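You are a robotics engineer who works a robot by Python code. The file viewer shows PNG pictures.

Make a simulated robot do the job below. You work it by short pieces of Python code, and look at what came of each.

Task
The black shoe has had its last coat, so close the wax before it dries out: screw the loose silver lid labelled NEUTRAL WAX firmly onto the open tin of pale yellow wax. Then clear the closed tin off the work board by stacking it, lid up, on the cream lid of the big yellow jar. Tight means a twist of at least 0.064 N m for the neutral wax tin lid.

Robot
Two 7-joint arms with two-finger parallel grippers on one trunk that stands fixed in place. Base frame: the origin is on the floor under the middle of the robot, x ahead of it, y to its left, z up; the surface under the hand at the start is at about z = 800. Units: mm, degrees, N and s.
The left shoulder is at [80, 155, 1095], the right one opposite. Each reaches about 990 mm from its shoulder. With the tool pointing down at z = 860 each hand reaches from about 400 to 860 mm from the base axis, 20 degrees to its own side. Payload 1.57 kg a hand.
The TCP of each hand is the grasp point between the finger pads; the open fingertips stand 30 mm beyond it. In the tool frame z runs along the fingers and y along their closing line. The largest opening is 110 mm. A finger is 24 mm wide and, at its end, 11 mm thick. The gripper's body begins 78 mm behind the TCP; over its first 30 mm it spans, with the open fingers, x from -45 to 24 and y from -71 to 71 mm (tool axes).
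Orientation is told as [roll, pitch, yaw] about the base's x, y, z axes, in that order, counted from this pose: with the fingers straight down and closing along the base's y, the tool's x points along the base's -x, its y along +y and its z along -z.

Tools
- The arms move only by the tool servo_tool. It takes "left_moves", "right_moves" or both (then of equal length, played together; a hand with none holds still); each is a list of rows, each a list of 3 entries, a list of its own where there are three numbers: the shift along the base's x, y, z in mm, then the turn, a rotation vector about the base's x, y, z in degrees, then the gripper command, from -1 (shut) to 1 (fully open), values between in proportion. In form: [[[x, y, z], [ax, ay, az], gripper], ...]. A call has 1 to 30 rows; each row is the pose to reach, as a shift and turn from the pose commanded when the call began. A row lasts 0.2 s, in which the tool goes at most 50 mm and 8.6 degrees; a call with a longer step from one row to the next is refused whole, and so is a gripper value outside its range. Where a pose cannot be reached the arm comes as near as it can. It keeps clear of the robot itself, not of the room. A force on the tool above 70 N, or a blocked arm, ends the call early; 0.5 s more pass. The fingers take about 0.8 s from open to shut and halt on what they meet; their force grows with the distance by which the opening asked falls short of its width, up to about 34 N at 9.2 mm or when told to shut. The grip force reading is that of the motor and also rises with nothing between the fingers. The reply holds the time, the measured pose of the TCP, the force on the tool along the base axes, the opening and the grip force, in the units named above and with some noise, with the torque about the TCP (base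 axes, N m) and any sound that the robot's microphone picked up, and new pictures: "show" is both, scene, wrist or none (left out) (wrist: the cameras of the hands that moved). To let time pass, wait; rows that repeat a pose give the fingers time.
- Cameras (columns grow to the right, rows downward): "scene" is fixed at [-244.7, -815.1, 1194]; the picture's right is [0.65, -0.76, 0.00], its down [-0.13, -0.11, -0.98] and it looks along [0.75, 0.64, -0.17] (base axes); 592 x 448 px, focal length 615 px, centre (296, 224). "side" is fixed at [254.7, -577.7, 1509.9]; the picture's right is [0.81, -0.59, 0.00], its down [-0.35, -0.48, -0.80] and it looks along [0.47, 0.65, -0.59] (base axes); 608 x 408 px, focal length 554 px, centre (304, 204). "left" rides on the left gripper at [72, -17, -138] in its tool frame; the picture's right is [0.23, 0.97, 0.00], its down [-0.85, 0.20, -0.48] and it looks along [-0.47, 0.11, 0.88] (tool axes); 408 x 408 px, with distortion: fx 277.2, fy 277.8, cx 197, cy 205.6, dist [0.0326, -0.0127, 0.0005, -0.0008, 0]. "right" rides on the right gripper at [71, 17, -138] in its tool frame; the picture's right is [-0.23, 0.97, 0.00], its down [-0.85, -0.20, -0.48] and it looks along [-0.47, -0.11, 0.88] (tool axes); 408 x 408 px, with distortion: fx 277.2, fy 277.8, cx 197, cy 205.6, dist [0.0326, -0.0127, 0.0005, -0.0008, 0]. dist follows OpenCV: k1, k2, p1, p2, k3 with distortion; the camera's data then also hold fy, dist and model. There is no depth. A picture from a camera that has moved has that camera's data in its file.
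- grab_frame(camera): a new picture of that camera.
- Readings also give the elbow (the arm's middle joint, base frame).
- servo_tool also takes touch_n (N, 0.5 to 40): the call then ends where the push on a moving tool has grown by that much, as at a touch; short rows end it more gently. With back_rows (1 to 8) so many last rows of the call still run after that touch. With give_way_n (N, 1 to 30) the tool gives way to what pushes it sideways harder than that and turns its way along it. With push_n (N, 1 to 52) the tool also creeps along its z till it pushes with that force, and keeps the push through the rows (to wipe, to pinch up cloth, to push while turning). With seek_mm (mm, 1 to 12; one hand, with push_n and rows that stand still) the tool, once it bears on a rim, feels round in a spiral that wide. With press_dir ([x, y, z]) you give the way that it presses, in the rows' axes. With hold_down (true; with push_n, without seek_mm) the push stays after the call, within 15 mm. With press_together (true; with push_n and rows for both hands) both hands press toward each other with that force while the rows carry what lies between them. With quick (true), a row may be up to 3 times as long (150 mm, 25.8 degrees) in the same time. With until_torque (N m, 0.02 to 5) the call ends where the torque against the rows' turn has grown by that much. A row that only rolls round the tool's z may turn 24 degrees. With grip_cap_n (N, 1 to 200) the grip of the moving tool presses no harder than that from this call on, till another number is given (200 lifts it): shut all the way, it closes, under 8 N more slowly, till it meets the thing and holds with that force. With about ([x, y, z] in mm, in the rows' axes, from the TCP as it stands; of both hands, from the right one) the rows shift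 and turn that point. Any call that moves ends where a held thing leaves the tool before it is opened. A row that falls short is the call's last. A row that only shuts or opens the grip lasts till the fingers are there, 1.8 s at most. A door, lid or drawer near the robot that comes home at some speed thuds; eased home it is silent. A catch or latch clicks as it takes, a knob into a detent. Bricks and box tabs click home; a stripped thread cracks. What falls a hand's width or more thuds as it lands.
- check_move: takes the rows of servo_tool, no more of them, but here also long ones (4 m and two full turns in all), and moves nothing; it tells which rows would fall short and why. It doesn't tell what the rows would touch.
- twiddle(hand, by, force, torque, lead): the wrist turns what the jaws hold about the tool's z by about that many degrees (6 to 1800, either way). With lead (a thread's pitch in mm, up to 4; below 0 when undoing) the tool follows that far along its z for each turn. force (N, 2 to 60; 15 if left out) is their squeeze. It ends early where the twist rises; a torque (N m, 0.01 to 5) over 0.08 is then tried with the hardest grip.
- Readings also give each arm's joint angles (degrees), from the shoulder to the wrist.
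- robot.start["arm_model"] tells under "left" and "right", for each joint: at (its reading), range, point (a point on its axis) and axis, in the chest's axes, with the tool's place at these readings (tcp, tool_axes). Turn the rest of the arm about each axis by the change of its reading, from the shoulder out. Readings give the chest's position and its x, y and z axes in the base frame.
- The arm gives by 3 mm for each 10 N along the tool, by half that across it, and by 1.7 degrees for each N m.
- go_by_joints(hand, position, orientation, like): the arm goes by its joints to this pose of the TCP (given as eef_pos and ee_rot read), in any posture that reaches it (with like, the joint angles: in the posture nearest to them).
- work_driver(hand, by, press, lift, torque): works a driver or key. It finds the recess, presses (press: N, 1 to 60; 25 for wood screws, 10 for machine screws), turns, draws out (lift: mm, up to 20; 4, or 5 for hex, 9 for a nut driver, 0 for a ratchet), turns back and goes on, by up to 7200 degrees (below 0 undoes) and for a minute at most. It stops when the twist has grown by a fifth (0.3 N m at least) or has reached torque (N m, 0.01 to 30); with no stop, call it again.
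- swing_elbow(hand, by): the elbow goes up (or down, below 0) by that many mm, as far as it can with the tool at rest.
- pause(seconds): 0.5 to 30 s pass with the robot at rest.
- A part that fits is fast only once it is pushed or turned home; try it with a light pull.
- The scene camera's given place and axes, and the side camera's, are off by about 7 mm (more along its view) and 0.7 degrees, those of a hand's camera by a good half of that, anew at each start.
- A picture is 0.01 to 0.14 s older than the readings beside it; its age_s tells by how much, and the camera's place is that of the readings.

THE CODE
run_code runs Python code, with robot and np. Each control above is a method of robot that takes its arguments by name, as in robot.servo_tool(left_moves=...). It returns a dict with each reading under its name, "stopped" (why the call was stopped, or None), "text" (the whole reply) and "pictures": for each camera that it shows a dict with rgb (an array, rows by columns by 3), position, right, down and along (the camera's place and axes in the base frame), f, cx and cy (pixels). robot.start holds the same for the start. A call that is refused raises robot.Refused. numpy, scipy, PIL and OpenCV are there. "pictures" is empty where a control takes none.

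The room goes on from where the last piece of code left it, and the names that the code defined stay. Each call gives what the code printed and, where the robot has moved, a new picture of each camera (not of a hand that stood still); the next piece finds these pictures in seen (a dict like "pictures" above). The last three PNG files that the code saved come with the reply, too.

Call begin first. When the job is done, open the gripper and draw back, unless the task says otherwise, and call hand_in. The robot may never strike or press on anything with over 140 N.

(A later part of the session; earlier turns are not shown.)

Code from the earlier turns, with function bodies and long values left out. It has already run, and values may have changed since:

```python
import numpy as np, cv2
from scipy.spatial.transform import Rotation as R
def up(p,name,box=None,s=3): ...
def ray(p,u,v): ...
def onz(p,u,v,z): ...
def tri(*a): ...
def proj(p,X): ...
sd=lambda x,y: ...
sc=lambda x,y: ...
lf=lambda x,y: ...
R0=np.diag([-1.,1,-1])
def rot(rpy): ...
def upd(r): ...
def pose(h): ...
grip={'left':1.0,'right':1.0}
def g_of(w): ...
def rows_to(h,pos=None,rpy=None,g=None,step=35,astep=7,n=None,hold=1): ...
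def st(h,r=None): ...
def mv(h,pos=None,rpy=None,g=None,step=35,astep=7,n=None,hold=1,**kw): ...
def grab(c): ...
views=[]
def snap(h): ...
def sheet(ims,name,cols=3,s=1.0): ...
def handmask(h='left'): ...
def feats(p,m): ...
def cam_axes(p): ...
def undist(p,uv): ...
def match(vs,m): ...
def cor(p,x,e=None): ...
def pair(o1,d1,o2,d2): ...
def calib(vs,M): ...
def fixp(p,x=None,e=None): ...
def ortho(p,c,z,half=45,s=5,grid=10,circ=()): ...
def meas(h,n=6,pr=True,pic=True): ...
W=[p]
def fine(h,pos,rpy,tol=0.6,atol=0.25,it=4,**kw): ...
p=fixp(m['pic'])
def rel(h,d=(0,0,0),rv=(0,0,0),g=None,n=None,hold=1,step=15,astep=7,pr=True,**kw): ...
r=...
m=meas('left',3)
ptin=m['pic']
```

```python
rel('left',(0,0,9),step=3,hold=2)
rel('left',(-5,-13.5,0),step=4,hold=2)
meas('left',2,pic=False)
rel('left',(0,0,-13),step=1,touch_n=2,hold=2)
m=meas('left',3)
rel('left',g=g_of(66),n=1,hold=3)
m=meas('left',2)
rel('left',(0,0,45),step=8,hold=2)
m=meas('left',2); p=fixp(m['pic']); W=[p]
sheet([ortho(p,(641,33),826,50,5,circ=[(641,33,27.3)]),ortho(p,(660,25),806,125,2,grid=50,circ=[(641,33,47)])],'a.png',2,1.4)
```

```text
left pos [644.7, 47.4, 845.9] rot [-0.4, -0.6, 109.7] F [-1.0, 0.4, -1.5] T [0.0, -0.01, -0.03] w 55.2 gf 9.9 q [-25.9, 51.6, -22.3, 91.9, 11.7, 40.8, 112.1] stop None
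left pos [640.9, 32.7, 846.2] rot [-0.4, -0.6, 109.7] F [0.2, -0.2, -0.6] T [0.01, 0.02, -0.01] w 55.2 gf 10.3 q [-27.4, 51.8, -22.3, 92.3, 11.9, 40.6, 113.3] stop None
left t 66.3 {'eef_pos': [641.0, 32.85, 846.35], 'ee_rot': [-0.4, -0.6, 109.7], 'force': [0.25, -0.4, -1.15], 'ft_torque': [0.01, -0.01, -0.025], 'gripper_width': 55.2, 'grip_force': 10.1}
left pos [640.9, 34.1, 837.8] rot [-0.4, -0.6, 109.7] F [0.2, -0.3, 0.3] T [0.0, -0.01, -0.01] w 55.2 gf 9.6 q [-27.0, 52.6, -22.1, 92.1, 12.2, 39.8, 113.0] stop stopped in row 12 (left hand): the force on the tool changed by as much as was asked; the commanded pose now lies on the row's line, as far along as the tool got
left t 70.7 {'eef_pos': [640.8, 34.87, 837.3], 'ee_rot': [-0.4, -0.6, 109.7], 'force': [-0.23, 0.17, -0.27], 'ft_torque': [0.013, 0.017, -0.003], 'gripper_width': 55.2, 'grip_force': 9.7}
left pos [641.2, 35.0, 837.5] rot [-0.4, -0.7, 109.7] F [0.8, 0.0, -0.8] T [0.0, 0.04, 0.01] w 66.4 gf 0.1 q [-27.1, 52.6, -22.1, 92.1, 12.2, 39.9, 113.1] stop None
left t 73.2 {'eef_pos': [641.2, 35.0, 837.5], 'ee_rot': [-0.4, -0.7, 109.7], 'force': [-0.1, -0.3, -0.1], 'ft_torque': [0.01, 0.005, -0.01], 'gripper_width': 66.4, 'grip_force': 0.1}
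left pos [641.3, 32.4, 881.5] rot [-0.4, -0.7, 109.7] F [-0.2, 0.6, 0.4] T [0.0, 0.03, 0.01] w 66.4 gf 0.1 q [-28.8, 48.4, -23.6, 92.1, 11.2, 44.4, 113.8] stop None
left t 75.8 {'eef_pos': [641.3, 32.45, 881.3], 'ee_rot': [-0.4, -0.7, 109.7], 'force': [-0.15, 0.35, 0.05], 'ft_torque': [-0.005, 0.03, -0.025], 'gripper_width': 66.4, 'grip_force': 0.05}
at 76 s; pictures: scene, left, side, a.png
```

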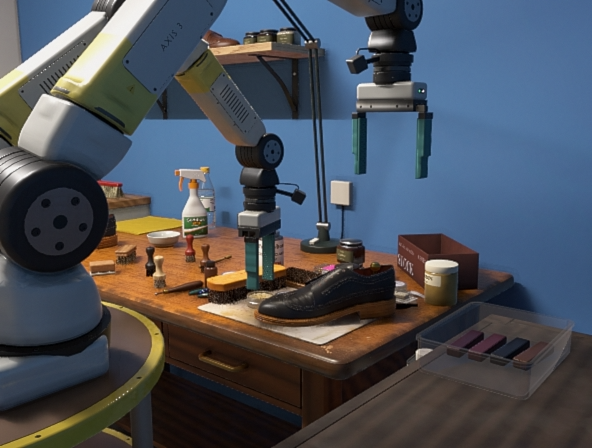

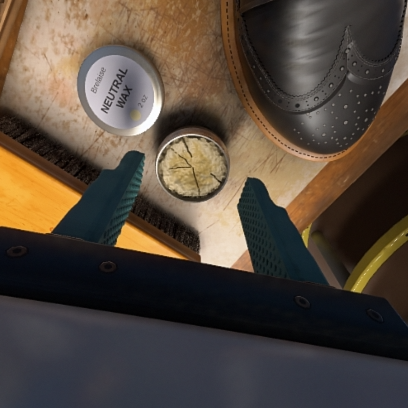

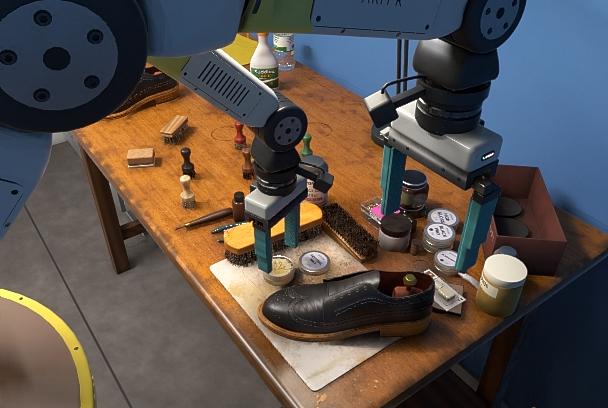

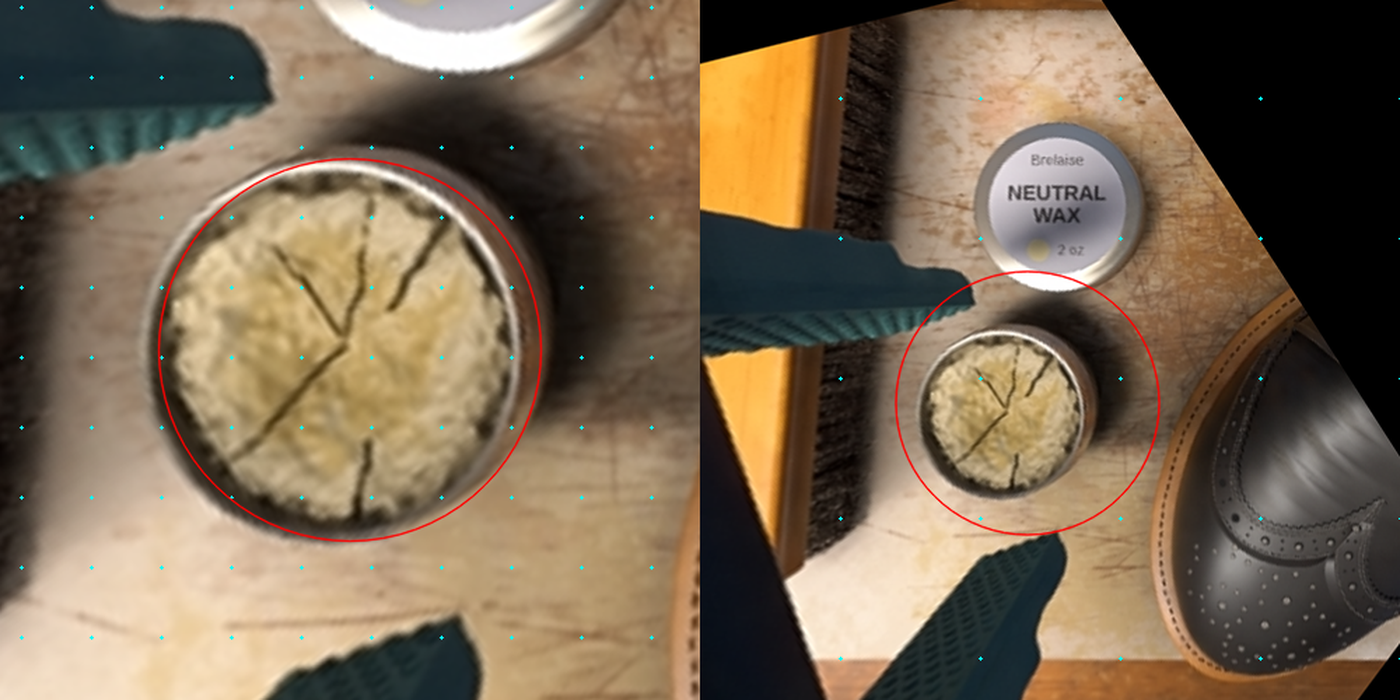

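```python
TIN=np.array([640.9,35.2]); LID=np.array([709.3,19.5])
rel('left',(0,0,20),step=10)
mv('left',[709.3,19.5,900],[0,0,165],g=g_of(72),hold=3,step=12)
m=meas('left',2); p=fixp(m['pic']); W.append(p)
sheet([ortho(p,LID,816.5,50,5,circ=[(*LID,23.5)]),ortho(p,TIN,826,50,5,circ=[(*TIN,27.3)]),ortho(p,(660,45),852,125,2,grid=10,circ=[(*TIN,47)])],'a.png',3,1.1)
```

```text
left pos [641.8, 33.6, 902.4] rot [-0.4, -0.7, 109.7] F [-0.2, -0.5, 0.4] T [0.0, 0.02, 0.01] w 66.4 gf 0.0 q [-29.5, 46.7, -24.3, 91.5, 10.7, 46.6, 114.2] stop None
left pos [709.0, 19.7, 899.1] rot [0.1, 0.2, 165.1] F [-0.3, 0.6, 0.6] T [-0.02, -0.03, 0.0] w 72.4 gf 0.0 q [-32.3, 58.6, -36.3, 73.3, 25.5, 58.0, 161.7] stop None
left t 79.9 {'eef_pos': [709.1, 19.7, 899.1], 'ee_rot': [0.1, 0.2, 165.1], 'force': [0.1, 0.25, 0.1], 'ft_torque': [0.0, 0.005, 0.005], 'gripper_width': 72.4, 'grip_force': 0.05}
at 80 s; pictures: scene, left, side, a.png
```

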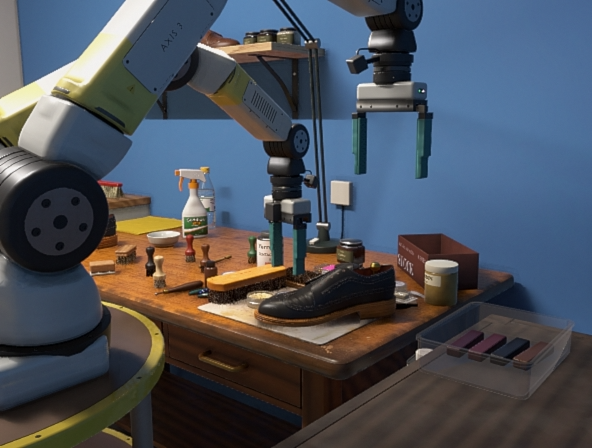

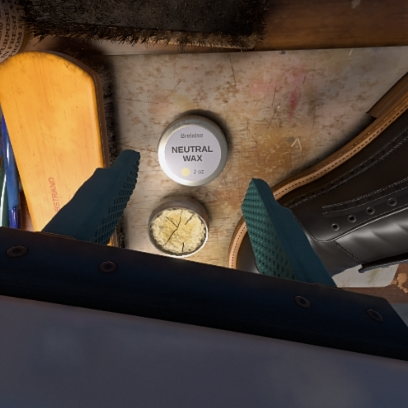

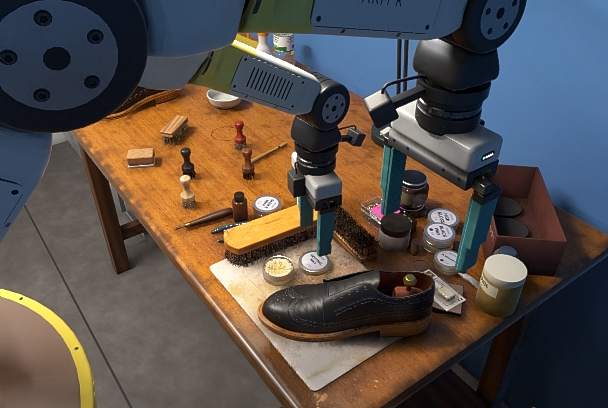

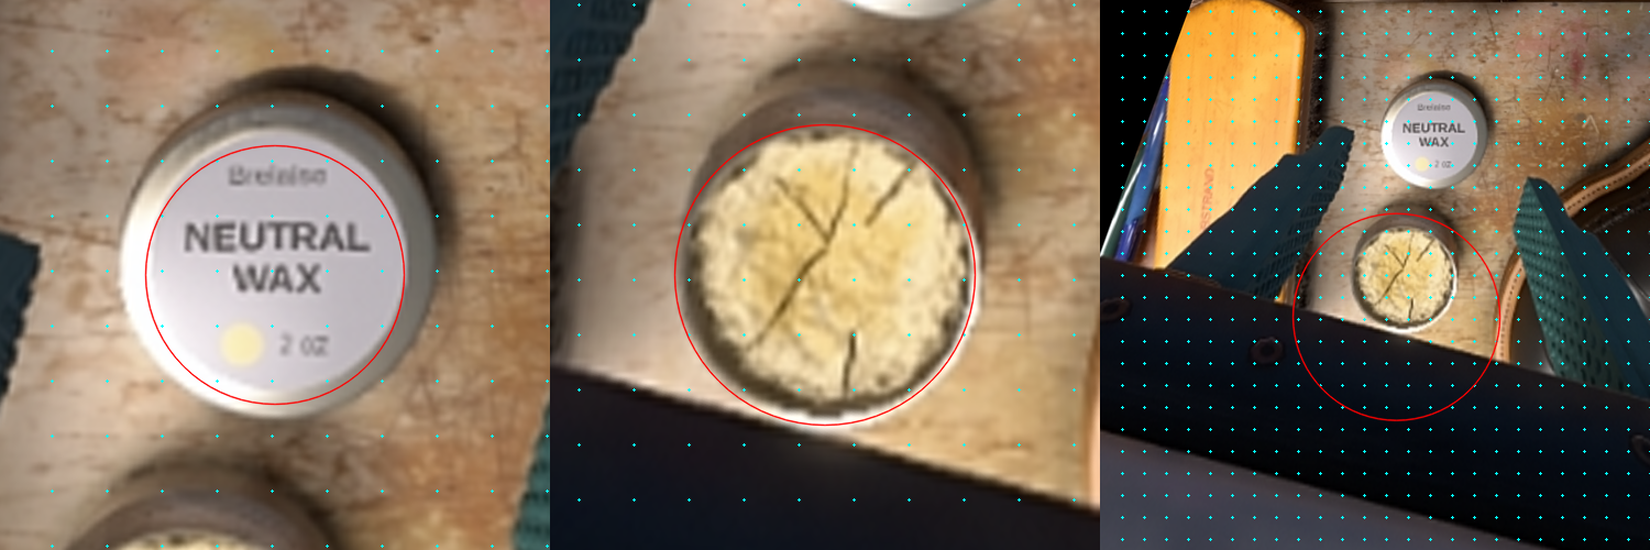

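```python
# mean mount in tool frame
def mount_of(vs):
    os=[];Rs=[]
    for v in vs:
        A=rot(v['rpy']).as_matrix()@R0
        os.append(A.T@(np.array(v['position'])-v['tcp'])); Rs.append(A.T@cam_axes(v))
    return np.mean(os,0),R.from_matrix(np.array(Rs)).mean().as_matrix()
MT={'left':mount_of(views)}
print(MT['left'][0])
def rig(p):
    o,B=MT[p['hand']]; A=rot(p['rpy']).as_matrix()@R0
    q=dict(p); q['position']=p['tcp']+A@o; C=A@B; q['right'],q['down'],q['along']=C[:,0],C[:,1],C[:,2]
    return fixp(q)
rel('left',(1,0,-30),step=6,touch_n=3,hold=2)
rel('left',(0,0,-22),step=4,touch_n=3,hold=2)
m=meas('left',3); p=rig(m['pic']); c=m['eef_pos'][:2]
q=rig(ptin); c2=ptin['tcp'][:2]
sheet([ortho(p,c,815.5,45,6,circ=[(*c,23.5)]),ortho(q,c2,825,45,6,circ=[(*c2,27.3)])],'a.png',2,1.3)
```

```text
[  70.9963745   -16.63892517 -139.63444402]
left pos [708.2, 18.7, 870.4] rot [0.1, 0.2, 165.1] F [-1.0, -0.2, 0.2] T [0.01, 0.0, -0.01] w 72.4 gf 0.0 q [-31.5, 60.7, -35.4, 73.9, 26.4, 55.3, 161.0] stop None
left pos [710.4, 17.5, 848.5] rot [0.1, 0.2, 165.0] F [0.2, 0.0, -0.5] T [0.03, -0.02, 0.01] w 72.4 gf 0.0 q [-30.9, 62.7, -34.7, 73.7, 27.1, 53.5, 160.7] stop None
left t 85.1 {'eef_pos': [710.5, 17.6, 848.7], 'ee_rot': [0.1, 0.2, 165.1], 'force': [-0.0, 0.23, 0.33], 'ft_torque': [-0.02, -0.003, 0.007], 'gripper_width': 72.4, 'grip_force': 0.07}
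at 85 s; pictures: scene, left, side, a.png
```

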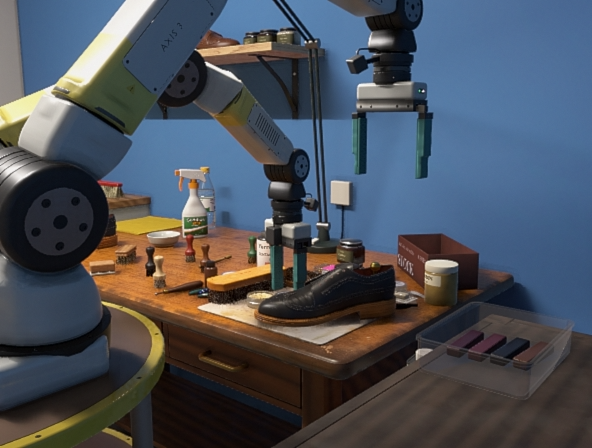

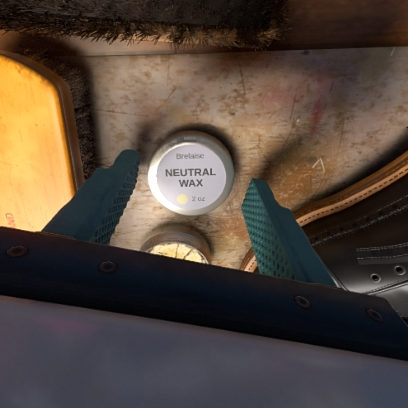

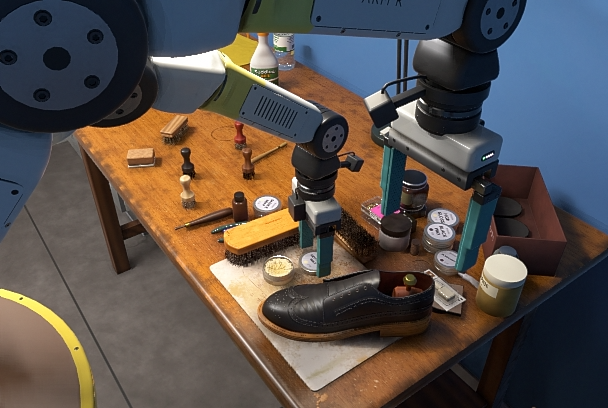

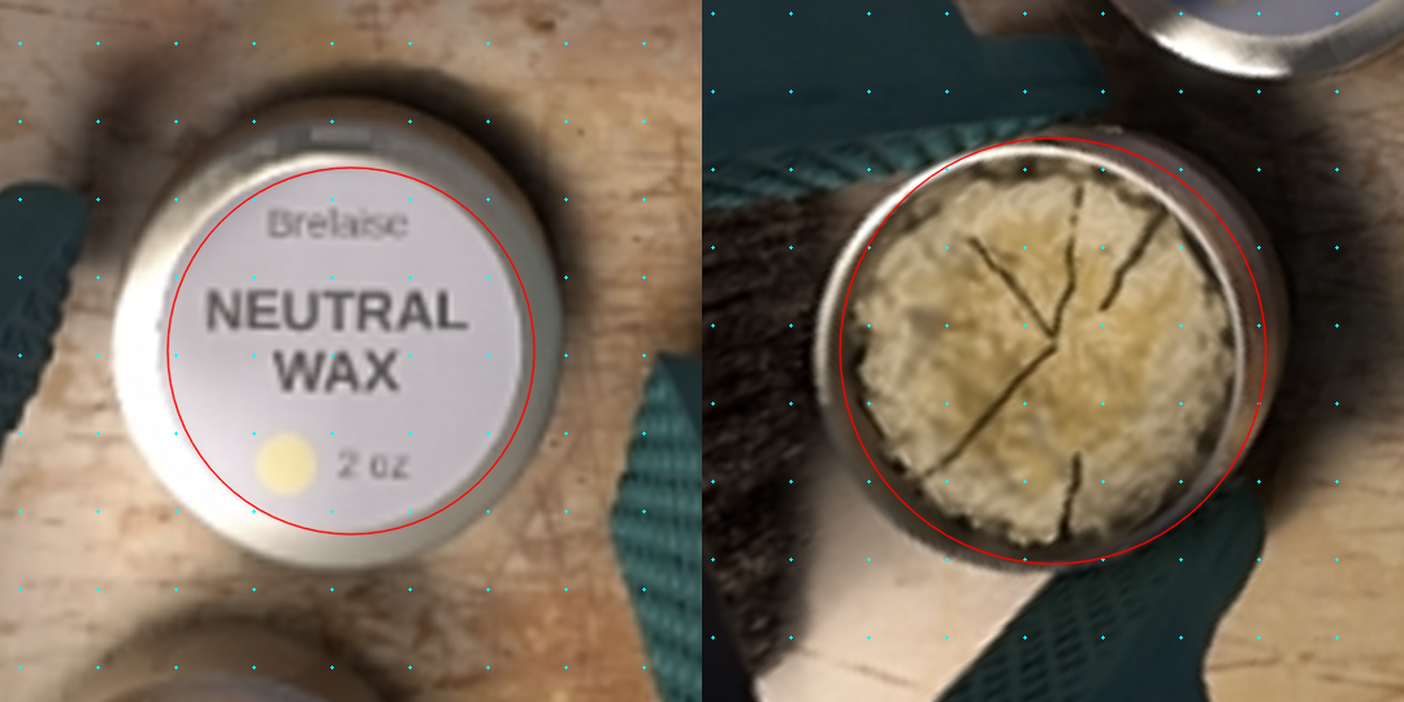

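```python
r=rel('left',(0,0.7,-18),step=1,touch_n=2.5,hold=2)
m=meas('left',2,pic=False)
rel('left',(0,0,1.2),n=2,hold=2)
m=meas('left',2,pic=False)
rel('left',g=-1,n=1,hold=4,grip_cap_n=25)
m=meas('left',3); plid0=m['pic']; p=rig(plid0); c=m['eef_pos'][:2]
sheet([ortho(p,c,815.5,45,6,circ=[(*c,23.5)])],'a.png',1,1.3)
```

```text
left pos [710.6, 17.8, 833.9] rot [0.1, 0.2, 165.1] F [0.1, 0.1, 1.2] T [0.02, 0.02, 0.01] w 72.4 gf 0.2 q [-30.4, 63.9, -34.3, 73.6, 27.5, 52.4, 160.4] stop stopped in row 16 (left hand): the force on the tool changed by as much as was asked; the commanded pose now lies on the row's line, as far along as the tool got
left t 89.8 {'eef_pos': [710.6, 17.8, 833.9], 'ee_rot': [0.1, 0.2, 165.1], 'force': [-0.85, -0.25, 2.3], 'ft_torque': [0.01, 0.01, 0.045], 'gripper_width': 72.4, 'grip_force': 0.1}
left pos [710.0, 18.8, 835.7] rot [0.1, 0.2, 165.1] F [0.2, 0.7, -0.3] T [0.02, -0.01, 0.01] w 72.4 gf 0.1 q [-30.5, 63.7, -34.3, 73.7, 27.5, 52.4, 160.4] stop None
left t 91.7 {'eef_pos': [710.0, 18.8, 835.8], 'ee_rot': [0.1, 0.2, 165.1], 'force': [-0.4, -0.65, -0.2], 'ft_torque': [-0.05, 0.01, -0.02], 'gripper_width': 72.4, 'grip_force': 0.0}
left pos [710.0, 18.8, 835.7] rot [0.2, 0.2, 165.0] F [0.5, 0.4, 0.2] T [0.03, 0.02, 0.02] w 57.6 gf 22.4 q [-30.4, 63.7, -34.2, 73.7, 27.5, 52.4, 160.3] stop None
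left t 95.5 {'eef_pos': [710.0, 18.8, 835.7], 'ee_rot': [0.2, 0.2, 165.0], 'force': [-0.27, -0.17, 0.07], 'ft_torque': [0.007, -0.017, -0.02], 'gripper_width': 57.6, 'grip_force': 22.27}
at 95 s; pictures: scene, left, side, a.png
```

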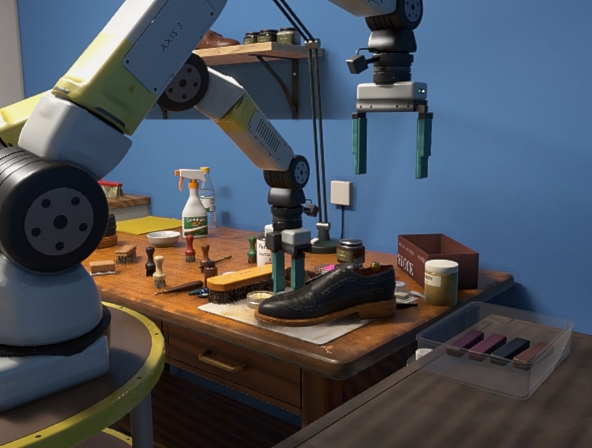

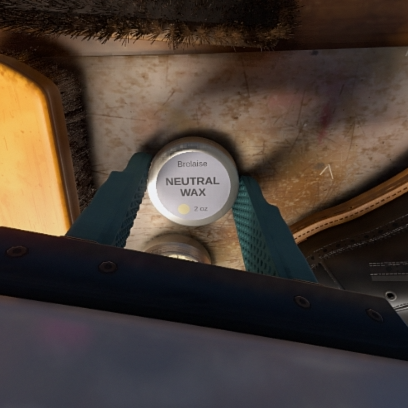

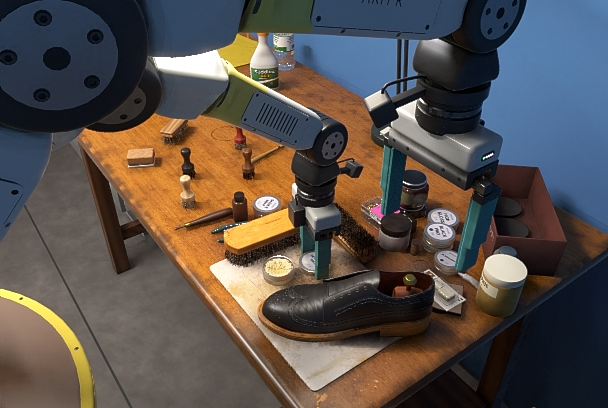

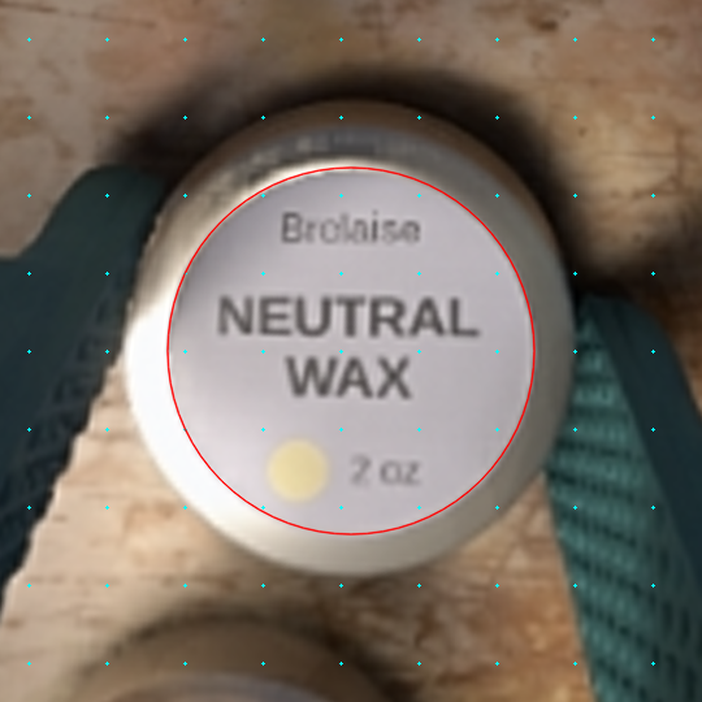

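```python
rel('left',(0,0,15),step=4,hold=1)
rel('left',(0,0,35),step=8,hold=2)
m=meas('left',2); plid1=m['pic']
U=[]
mv('left',[600,45,890],[0,0,165],step=15,hold=3); U.append(meas('left',2)['pic'])
mv('left',[600,45,950],[0,0,165],step=15,hold=3); U.append(meas('left',2)['pic'])
mv('left',[641,35,950],[0,0,165],step=15,hold=3); U.append(meas('left',2)['pic'])
mv('left',[641,35,885],[0,0,165],step=15,hold=3); U.append(meas('left',2)['pic'])
sheet([ortho(rig(u),TIN,826,45,5,circ=[(*TIN,27.3)]) for u in U],'a.png',2,1.3)
sheet([plid0['rgb'][110:260,120:270],plid1['rgb'][110:260,120:270],U[-1]['rgb'][110:260,120:270]],'b.png',3,3.5)
```

```text
left pos [708.9, 19.7, 850.7] rot [0.2, 0.3, 165.0] F [0.3, 0.0, 0.5] T [-0.02, 0.02, 0.0] w 57.6 gf 22.7 q [-31.0, 62.2, -34.8, 74.1, 27.1, 53.5, 160.5] stop None
left pos [707.7, 19.6, 886.3] rot [0.2, 0.2, 165.0] F [0.5, 0.4, 0.4] T [0.02, 0.02, -0.01] w 57.6 gf 21.8 q [-31.9, 59.4, -36.0, 73.8, 26.0, 56.7, 161.1] stop None
left t 99.1 {'eef_pos': [707.8, 19.7, 886.3], 'ee_rot': [0.2, 0.2, 165.0], 'force': [0.45, -0.05, 0.65], 'ft_torque': [0.0, -0.025, -0.005], 'gripper_width': 57.6, 'grip_force': 22.25}
left pos [601.6, 44.5, 889.9] rot [-0.1, -0.1, 165.2] F [0.2, -0.8, 0.8] T [-0.01, -0.05, -0.01] w 57.6 gf 22.0 q [-39.1, 47.1, -37.5, 101.1, 25.7, 43.1, 156.7] stop None
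left t 102.4 {'eef_pos': [601.6, 44.45, 889.9], 'ee_rot': [-0.1, -0.1, 165.2], 'force': [-0.2, 0.2, 0.85], 'ft_torque': [-0.02, 0.0, 0.0], 'gripper_width': 57.6, 'grip_force': 22.05}
left pos [601.0, 43.8, 949.4] rot [0.1, 0.0, 164.9] F [0.1, -0.3, -0.3] T [-0.01, 0.0, 0.03] w 57.6 gf 22.6 q [-42.3, 41.9, -41.1, 99.7, 22.5, 49.7, 158.7] stop None
left t 105.1 {'eef_pos': [600.8, 43.9, 949.2], 'ee_rot': [0.1, 0.0, 164.9], 'force': [0.2, -0.9, -0.25], 'ft_torque': [-0.015, 0.02, -0.02], 'gripper_width': 57.6, 'grip_force': 22.2}
left pos [638.7, 35.8, 950.8] rot [0.1, 0.0, 164.8] F [-0.5, -0.4, -0.7] T [0.01, 0.05, 0.0] w 57.6 gf 22.3 q [-39.5, 46.4, -40.1, 90.8, 23.4, 54.1, 159.4] stop None
left t 107.4 {'eef_pos': [638.7, 35.9, 950.75], 'ee_rot': [0.1, 0.0, 164.9], 'force': [0.15, 0.3, 0.3], 'ft_torque': [0.01, -0.02, 0.02], 'gripper_width': 57.6, 'grip_force': 22.3}
left pos [643.8, 33.7, 883.5] rot [0.1, 0.0, 164.9] F [0.4, 0.4, 0.7] T [0.02, 0.01, -0.02] w 57.6 gf 21.9 q [-36.5, 52.1, -37.0, 91.6, 26.7, 47.5, 157.1] stop None
left t 110.1 {'eef_pos': [643.9, 33.7, 883.7], 'ee_rot': [0.1, 0.0, 164.9], 'force': [-0.25, -0.25, 0.15], 'ft_torque': [-0.005, 0.01, -0.02], 'gripper_width': 57.6, 'grip_force': 22.25}
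at 110 s; pictures: scene, left, side, a.png, b.png
```

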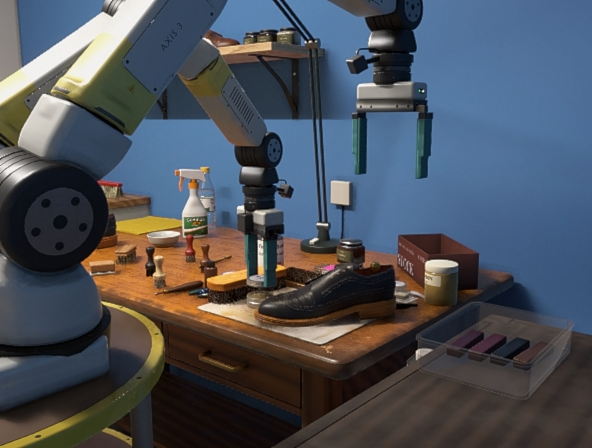

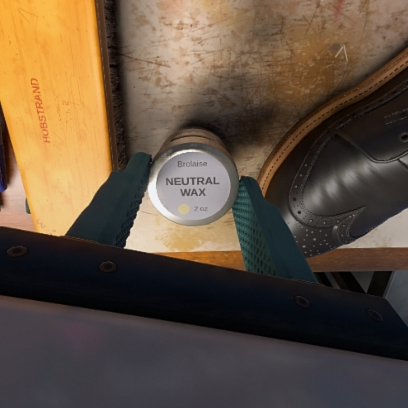

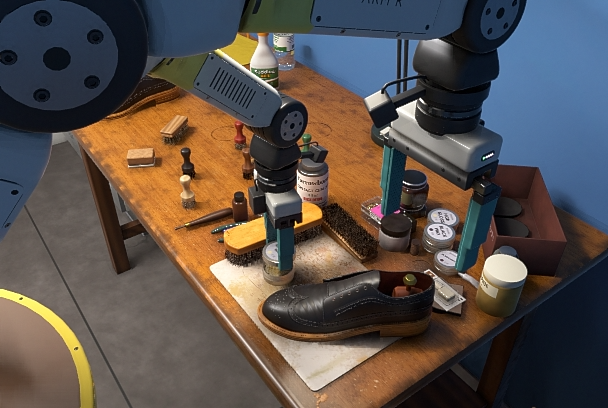

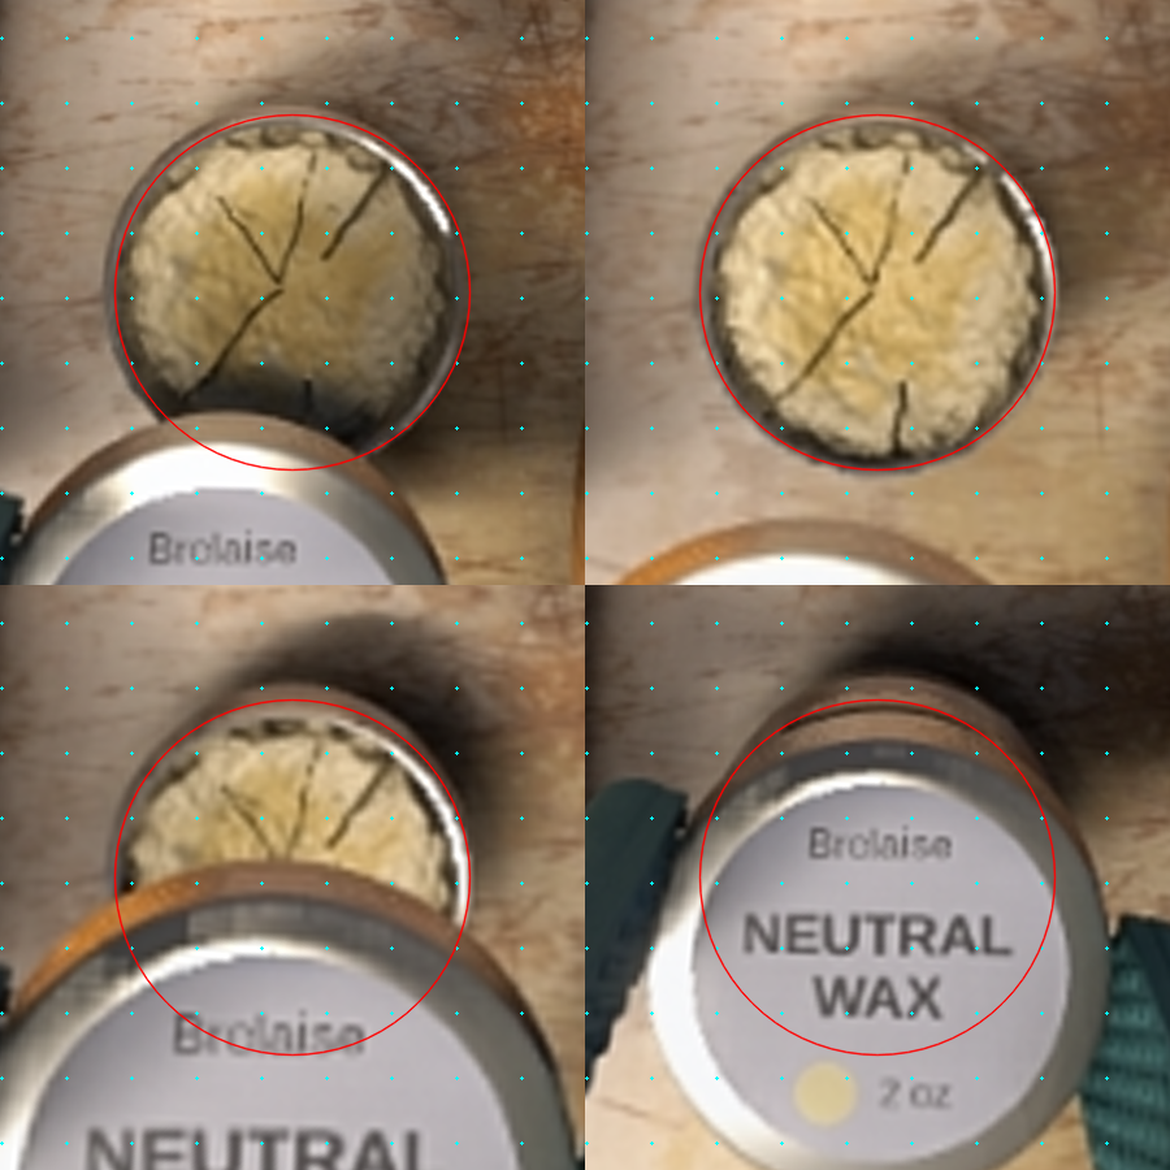

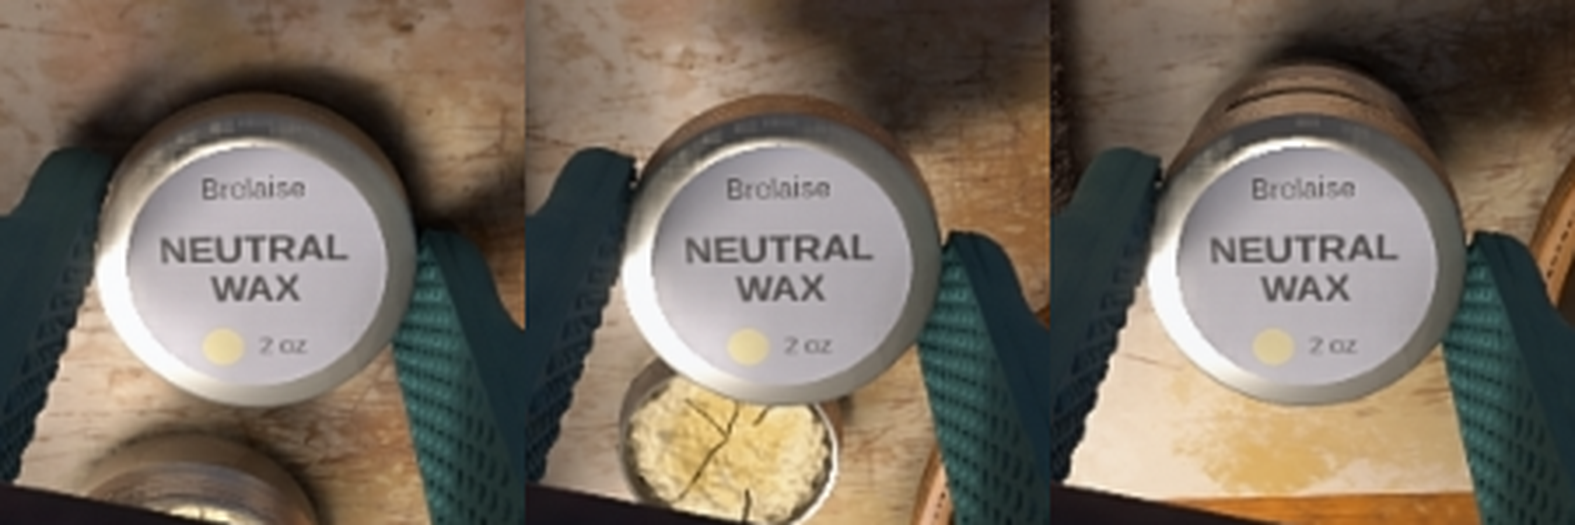

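```python
TIN=np.array([640.7,35.8])
rel('left',(-2,1.3,-12),step=3,hold=2,touch_n=3)
for i in range(3):
    p_,_=pose('left'); d=TIN-p_[:2]
    rel('left',(0.6*d[0],0.6*d[1],-3.5),n=3,hold=2,touch_n=3)
m=meas('left',3); p=rig(m['pic'])
sheet([ortho(p,TIN,806,45,6,circ=[(*TIN,27.6)])],'a.png',1,1.3)
up(grab('scene'),'b.png',(215,255,305,325),10)
```

```text
left pos [639.7, 36.0, 872.3] rot [0.1, 0.0, 164.8] F [-0.1, 0.5, 0.4] T [0.01, -0.02, 0.04] w 57.6 gf 22.2 q [-36.0, 52.7, -36.4, 92.5, 27.2, 46.0, 156.4] stop None
left pos [642.2, 36.2, 868.7] rot [0.1, 0.0, 164.9] F [0.4, 0.0, 0.0] T [0.01, -0.02, 0.0] w 57.6 gf 22.3 q [-35.8, 53.1, -36.3, 92.2, 27.3, 45.9, 156.4] stop None
left pos [641.4, 36.2, 867.0] rot [0.1, 0.0, 164.9] F [-0.1, -0.1, 0.2] T [0.03, -0.03, -0.01] w 57.6 gf 22.6 q [-35.9, 53.2, -36.1, 92.5, 27.5, 45.4, 156.3] stop None
left pos [639.9, 34.8, 861.6] rot [0.1, 0.0, 164.9] F [0.1, -0.8, -0.1] T [-0.02, 0.02, -0.03] w 57.6 gf 22.4 q [-35.7, 53.6, -35.9, 92.5, 27.7, 45.0, 156.2] stop None
left t 116.9 {'eef_pos': [639.9, 34.73, 861.7], 'ee_rot': [0.1, 0.0, 164.9], 'force': [0.03, 0.3, 0.3], 'ft_torque': [-0.017, -0.01, -0.003], 'gripper_width': 57.6, 'grip_force': 22.3}
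at 117 s; pictures: scene, left, side, a.png, b.png
```

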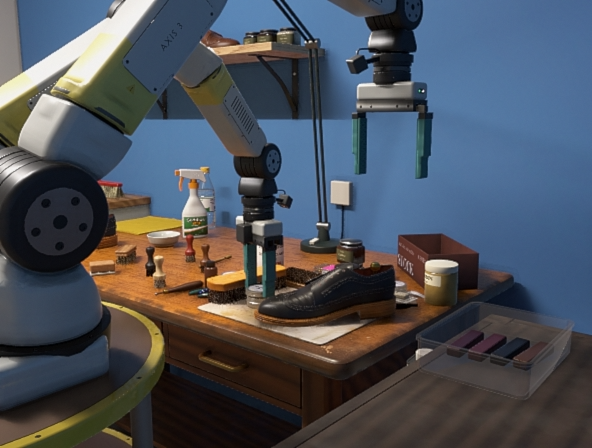

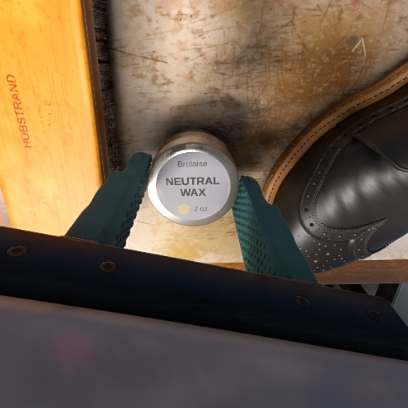

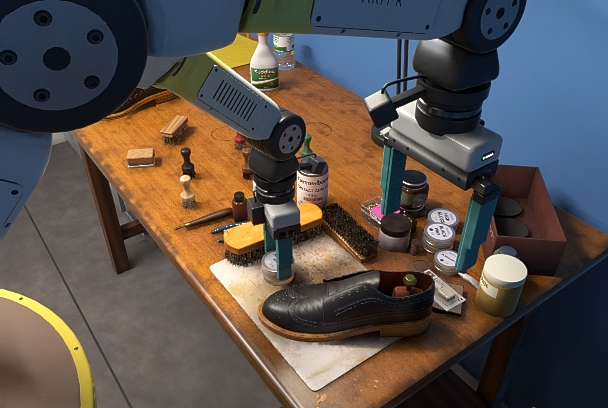

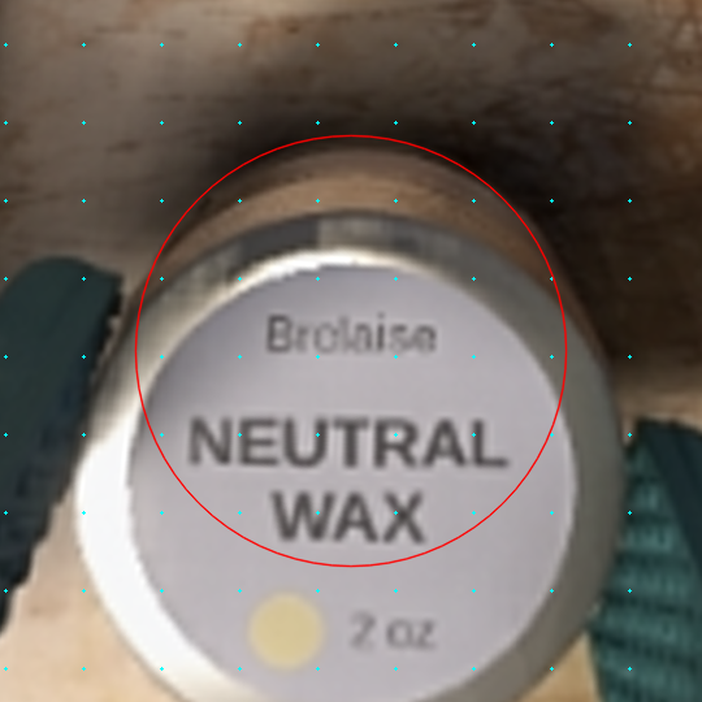

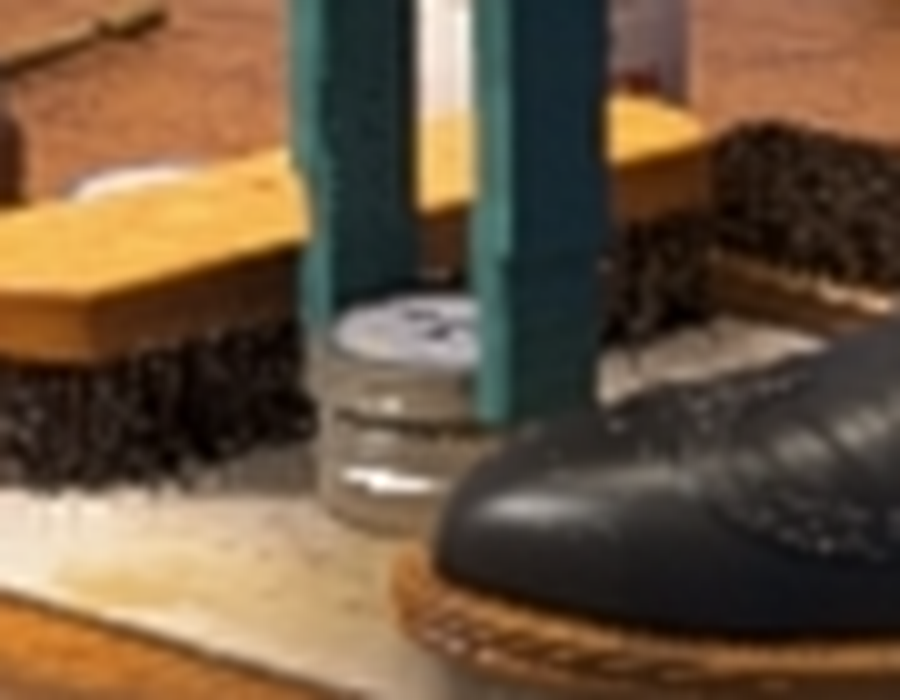

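```python
rel('left',(0.5,0.8,0),n=2,hold=2)
r=rel('left',(0,0,-16),step=0.7,touch_n=4,hold=2)
print(r['text'])
m=meas('left',3); 
up(grab('scene'),'b.png',(215,255,305,325),10)
up(m['pic'],'a.png',(120,110,270,260),5)
```

```text
left pos [641.4, 37.0, 862.3] rot [0.1, 0.0, 164.9] F [0.4, 0.0, 0.0] T [0.0, -0.01, -0.03] w 57.6 gf 22.8 q [-35.5, 53.6, -35.9, 92.5, 27.7, 45.0, 156.1] stop None
left pos [640.3, 37.9, 858.9] rot [0.1, 0.0, 164.9] F [-0.8, 0.6, 0.6] T [-0.01, 0.02, -0.02] w 57.6 gf 22.6 q [-35.4, 53.9, -35.8, 92.5, 27.9, 44.7, 156.0] stop stopped in row 9 (left hand): the force on the tool changed by as much as was asked; the commanded pose now lies on the row's line, as far along as the tool got
t: 120.0
left_eef_pos: [640.3, 37.9, 858.9]
left_ee_rot: [0.1, 0.0, 164.9]
left_force: [-0.8, 0.6, 0.6]
left_ft_torque: [-0.01, 0.02, -0.02]
left_gripper_width: 57.6
left_grip_force: 22.6
left_joint angles: [-35.4, 53.9, -35.8, 92.5, 27.9, 44.7, 156.0]
left_elbow: [368.0, 14.9, 1323.6]
right_eef_pos: [658.8, -258.7, 1119.4]
right_ee_rot: [0.1, 0.1, -0.1]
right_force: [0.3, 0.1, 0.0]
right_ft_torque: [-0.01, 0.02, 0.0]
right_gripper_width: 110.0
right_grip_force: 0.1
right_joint angles: [5.4, 30.1, -0.7, 72.3, -8.9, 76.8, -4.0]
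right_elbow: [310.3, -227.9, 1407.4]
left joints allow a turn about the tool's z of: [360.0, -40.0]
chest position: [84.3, 0.3, 1094.1]
chest axes: [[1.0, 0.0, -0.0038], [0.0, 1.0, 0.0008], [0.0038, -0.0008, 1.0]]
stopped in row 9 (left hand): the force on the tool changed by as much as was asked; the commanded pose now lies on the row's line, as far along as the tool got
left t 121.5 {'eef_pos': [638.97, 37.23, 860.3], 'ee_rot': [0.1, 0.0, 164.9], 'force': [-0.1, 0.13, 0.03], 'ft_torque': [0.023, 0.0, 0.01], 'gripper_width': 57.6, 'grip_force': 22.1}
at 121 s; pictures: scene, left, side, b.png, a.png
```

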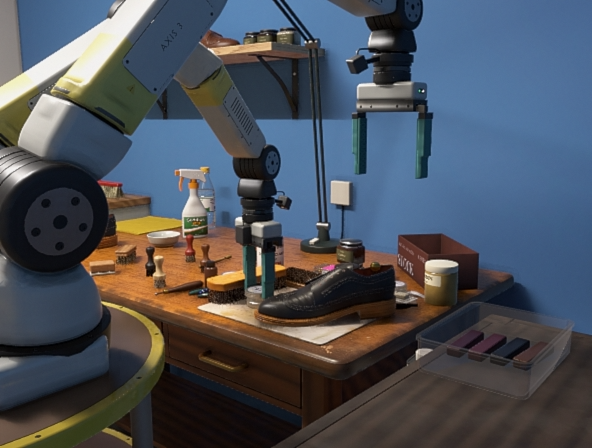

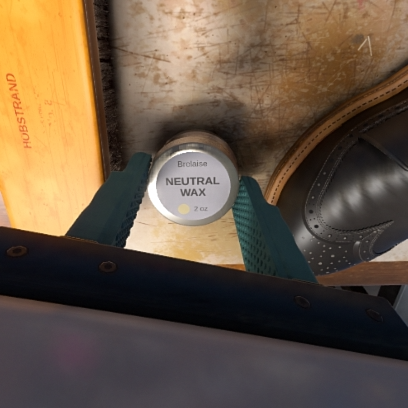

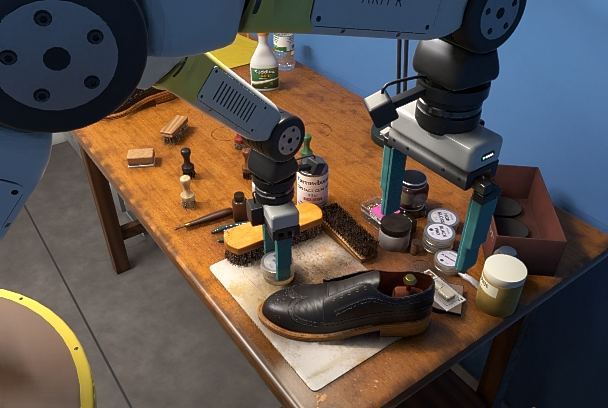

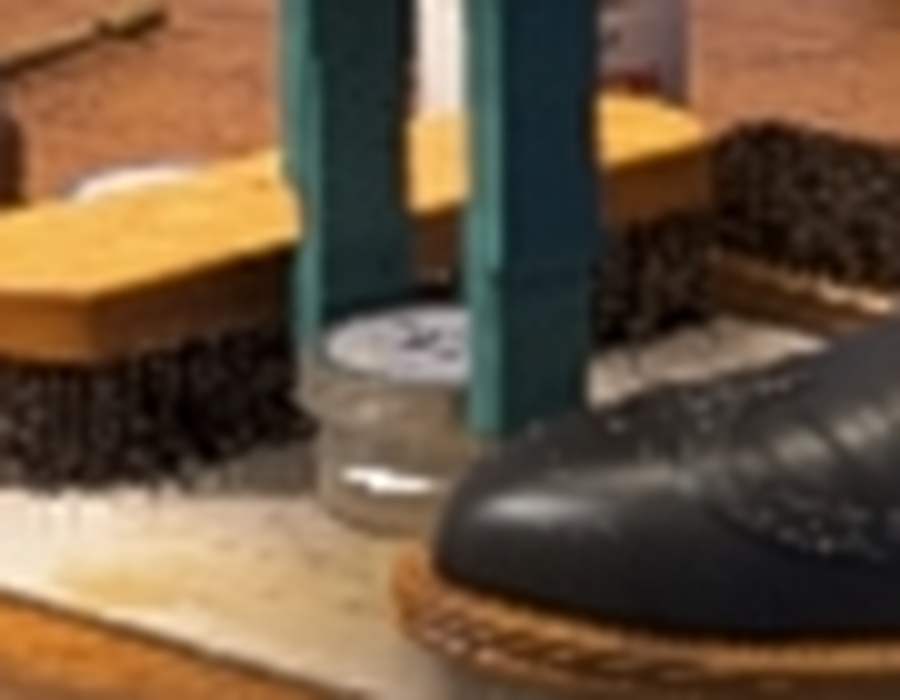

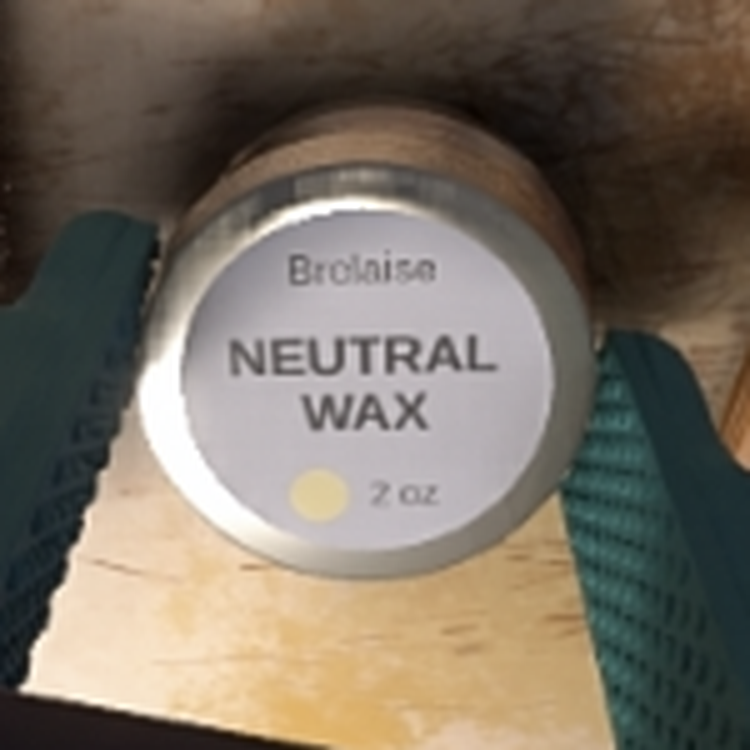

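```python
rel('left',(1.0,-1.2,0.5),n=2,hold=2)
m=meas('left',2,pic=False)
r=rel('left',(0,0,-12),step=0.7,touch_n=4,hold=2)
m=meas('left',3); 
up(grab('scene'),'b.png',(215,255,305,325),10)
up(m['pic'],'a.png',(120,110,270,260),5)
```

```text
left pos [640.9, 36.4, 859.9] rot [0.1, 0.0, 164.8] F [0.0, -0.2, 0.3] T [-0.01, 0.0, -0.02] w 57.6 gf 22.3 q [-35.5, 54.0, -35.8, 92.3, 27.9, 44.8, 156.1] stop None
left t 123.3 {'eef_pos': [640.9, 36.5, 860.0], 'ee_rot': [0.1, 0.0, 164.9], 'force': [-0.05, 0.25, 0.15], 'ft_torque': [0.0, 0.03, 0.0], 'gripper_width': 57.6, 'grip_force': 22.3}
left pos [640.5, 36.7, 858.4] rot [0.1, 0.0, 164.9] F [-0.5, 0.1, -0.3] T [-0.02, 0.02, -0.03] w 57.6 gf 22.6 q [-35.4, 54.0, -35.8, 92.3, 27.9, 44.8, 156.0] stop stopped in row 4 (left hand): the force on the tool changed by as much as was asked; the commanded pose now lies on the row's line, as far along as the tool got
left t 126.2 {'eef_pos': [640.57, 36.7, 858.4], 'ee_rot': [0.1, 0.0, 164.9], 'force': [-0.27, -0.3, 0.2], 'ft_torque': [-0.007, 0.017, 0.01], 'gripper_width': 57.6, 'grip_force': 22.2}
at 126 s; pictures: scene, side, b.png, a.png
```

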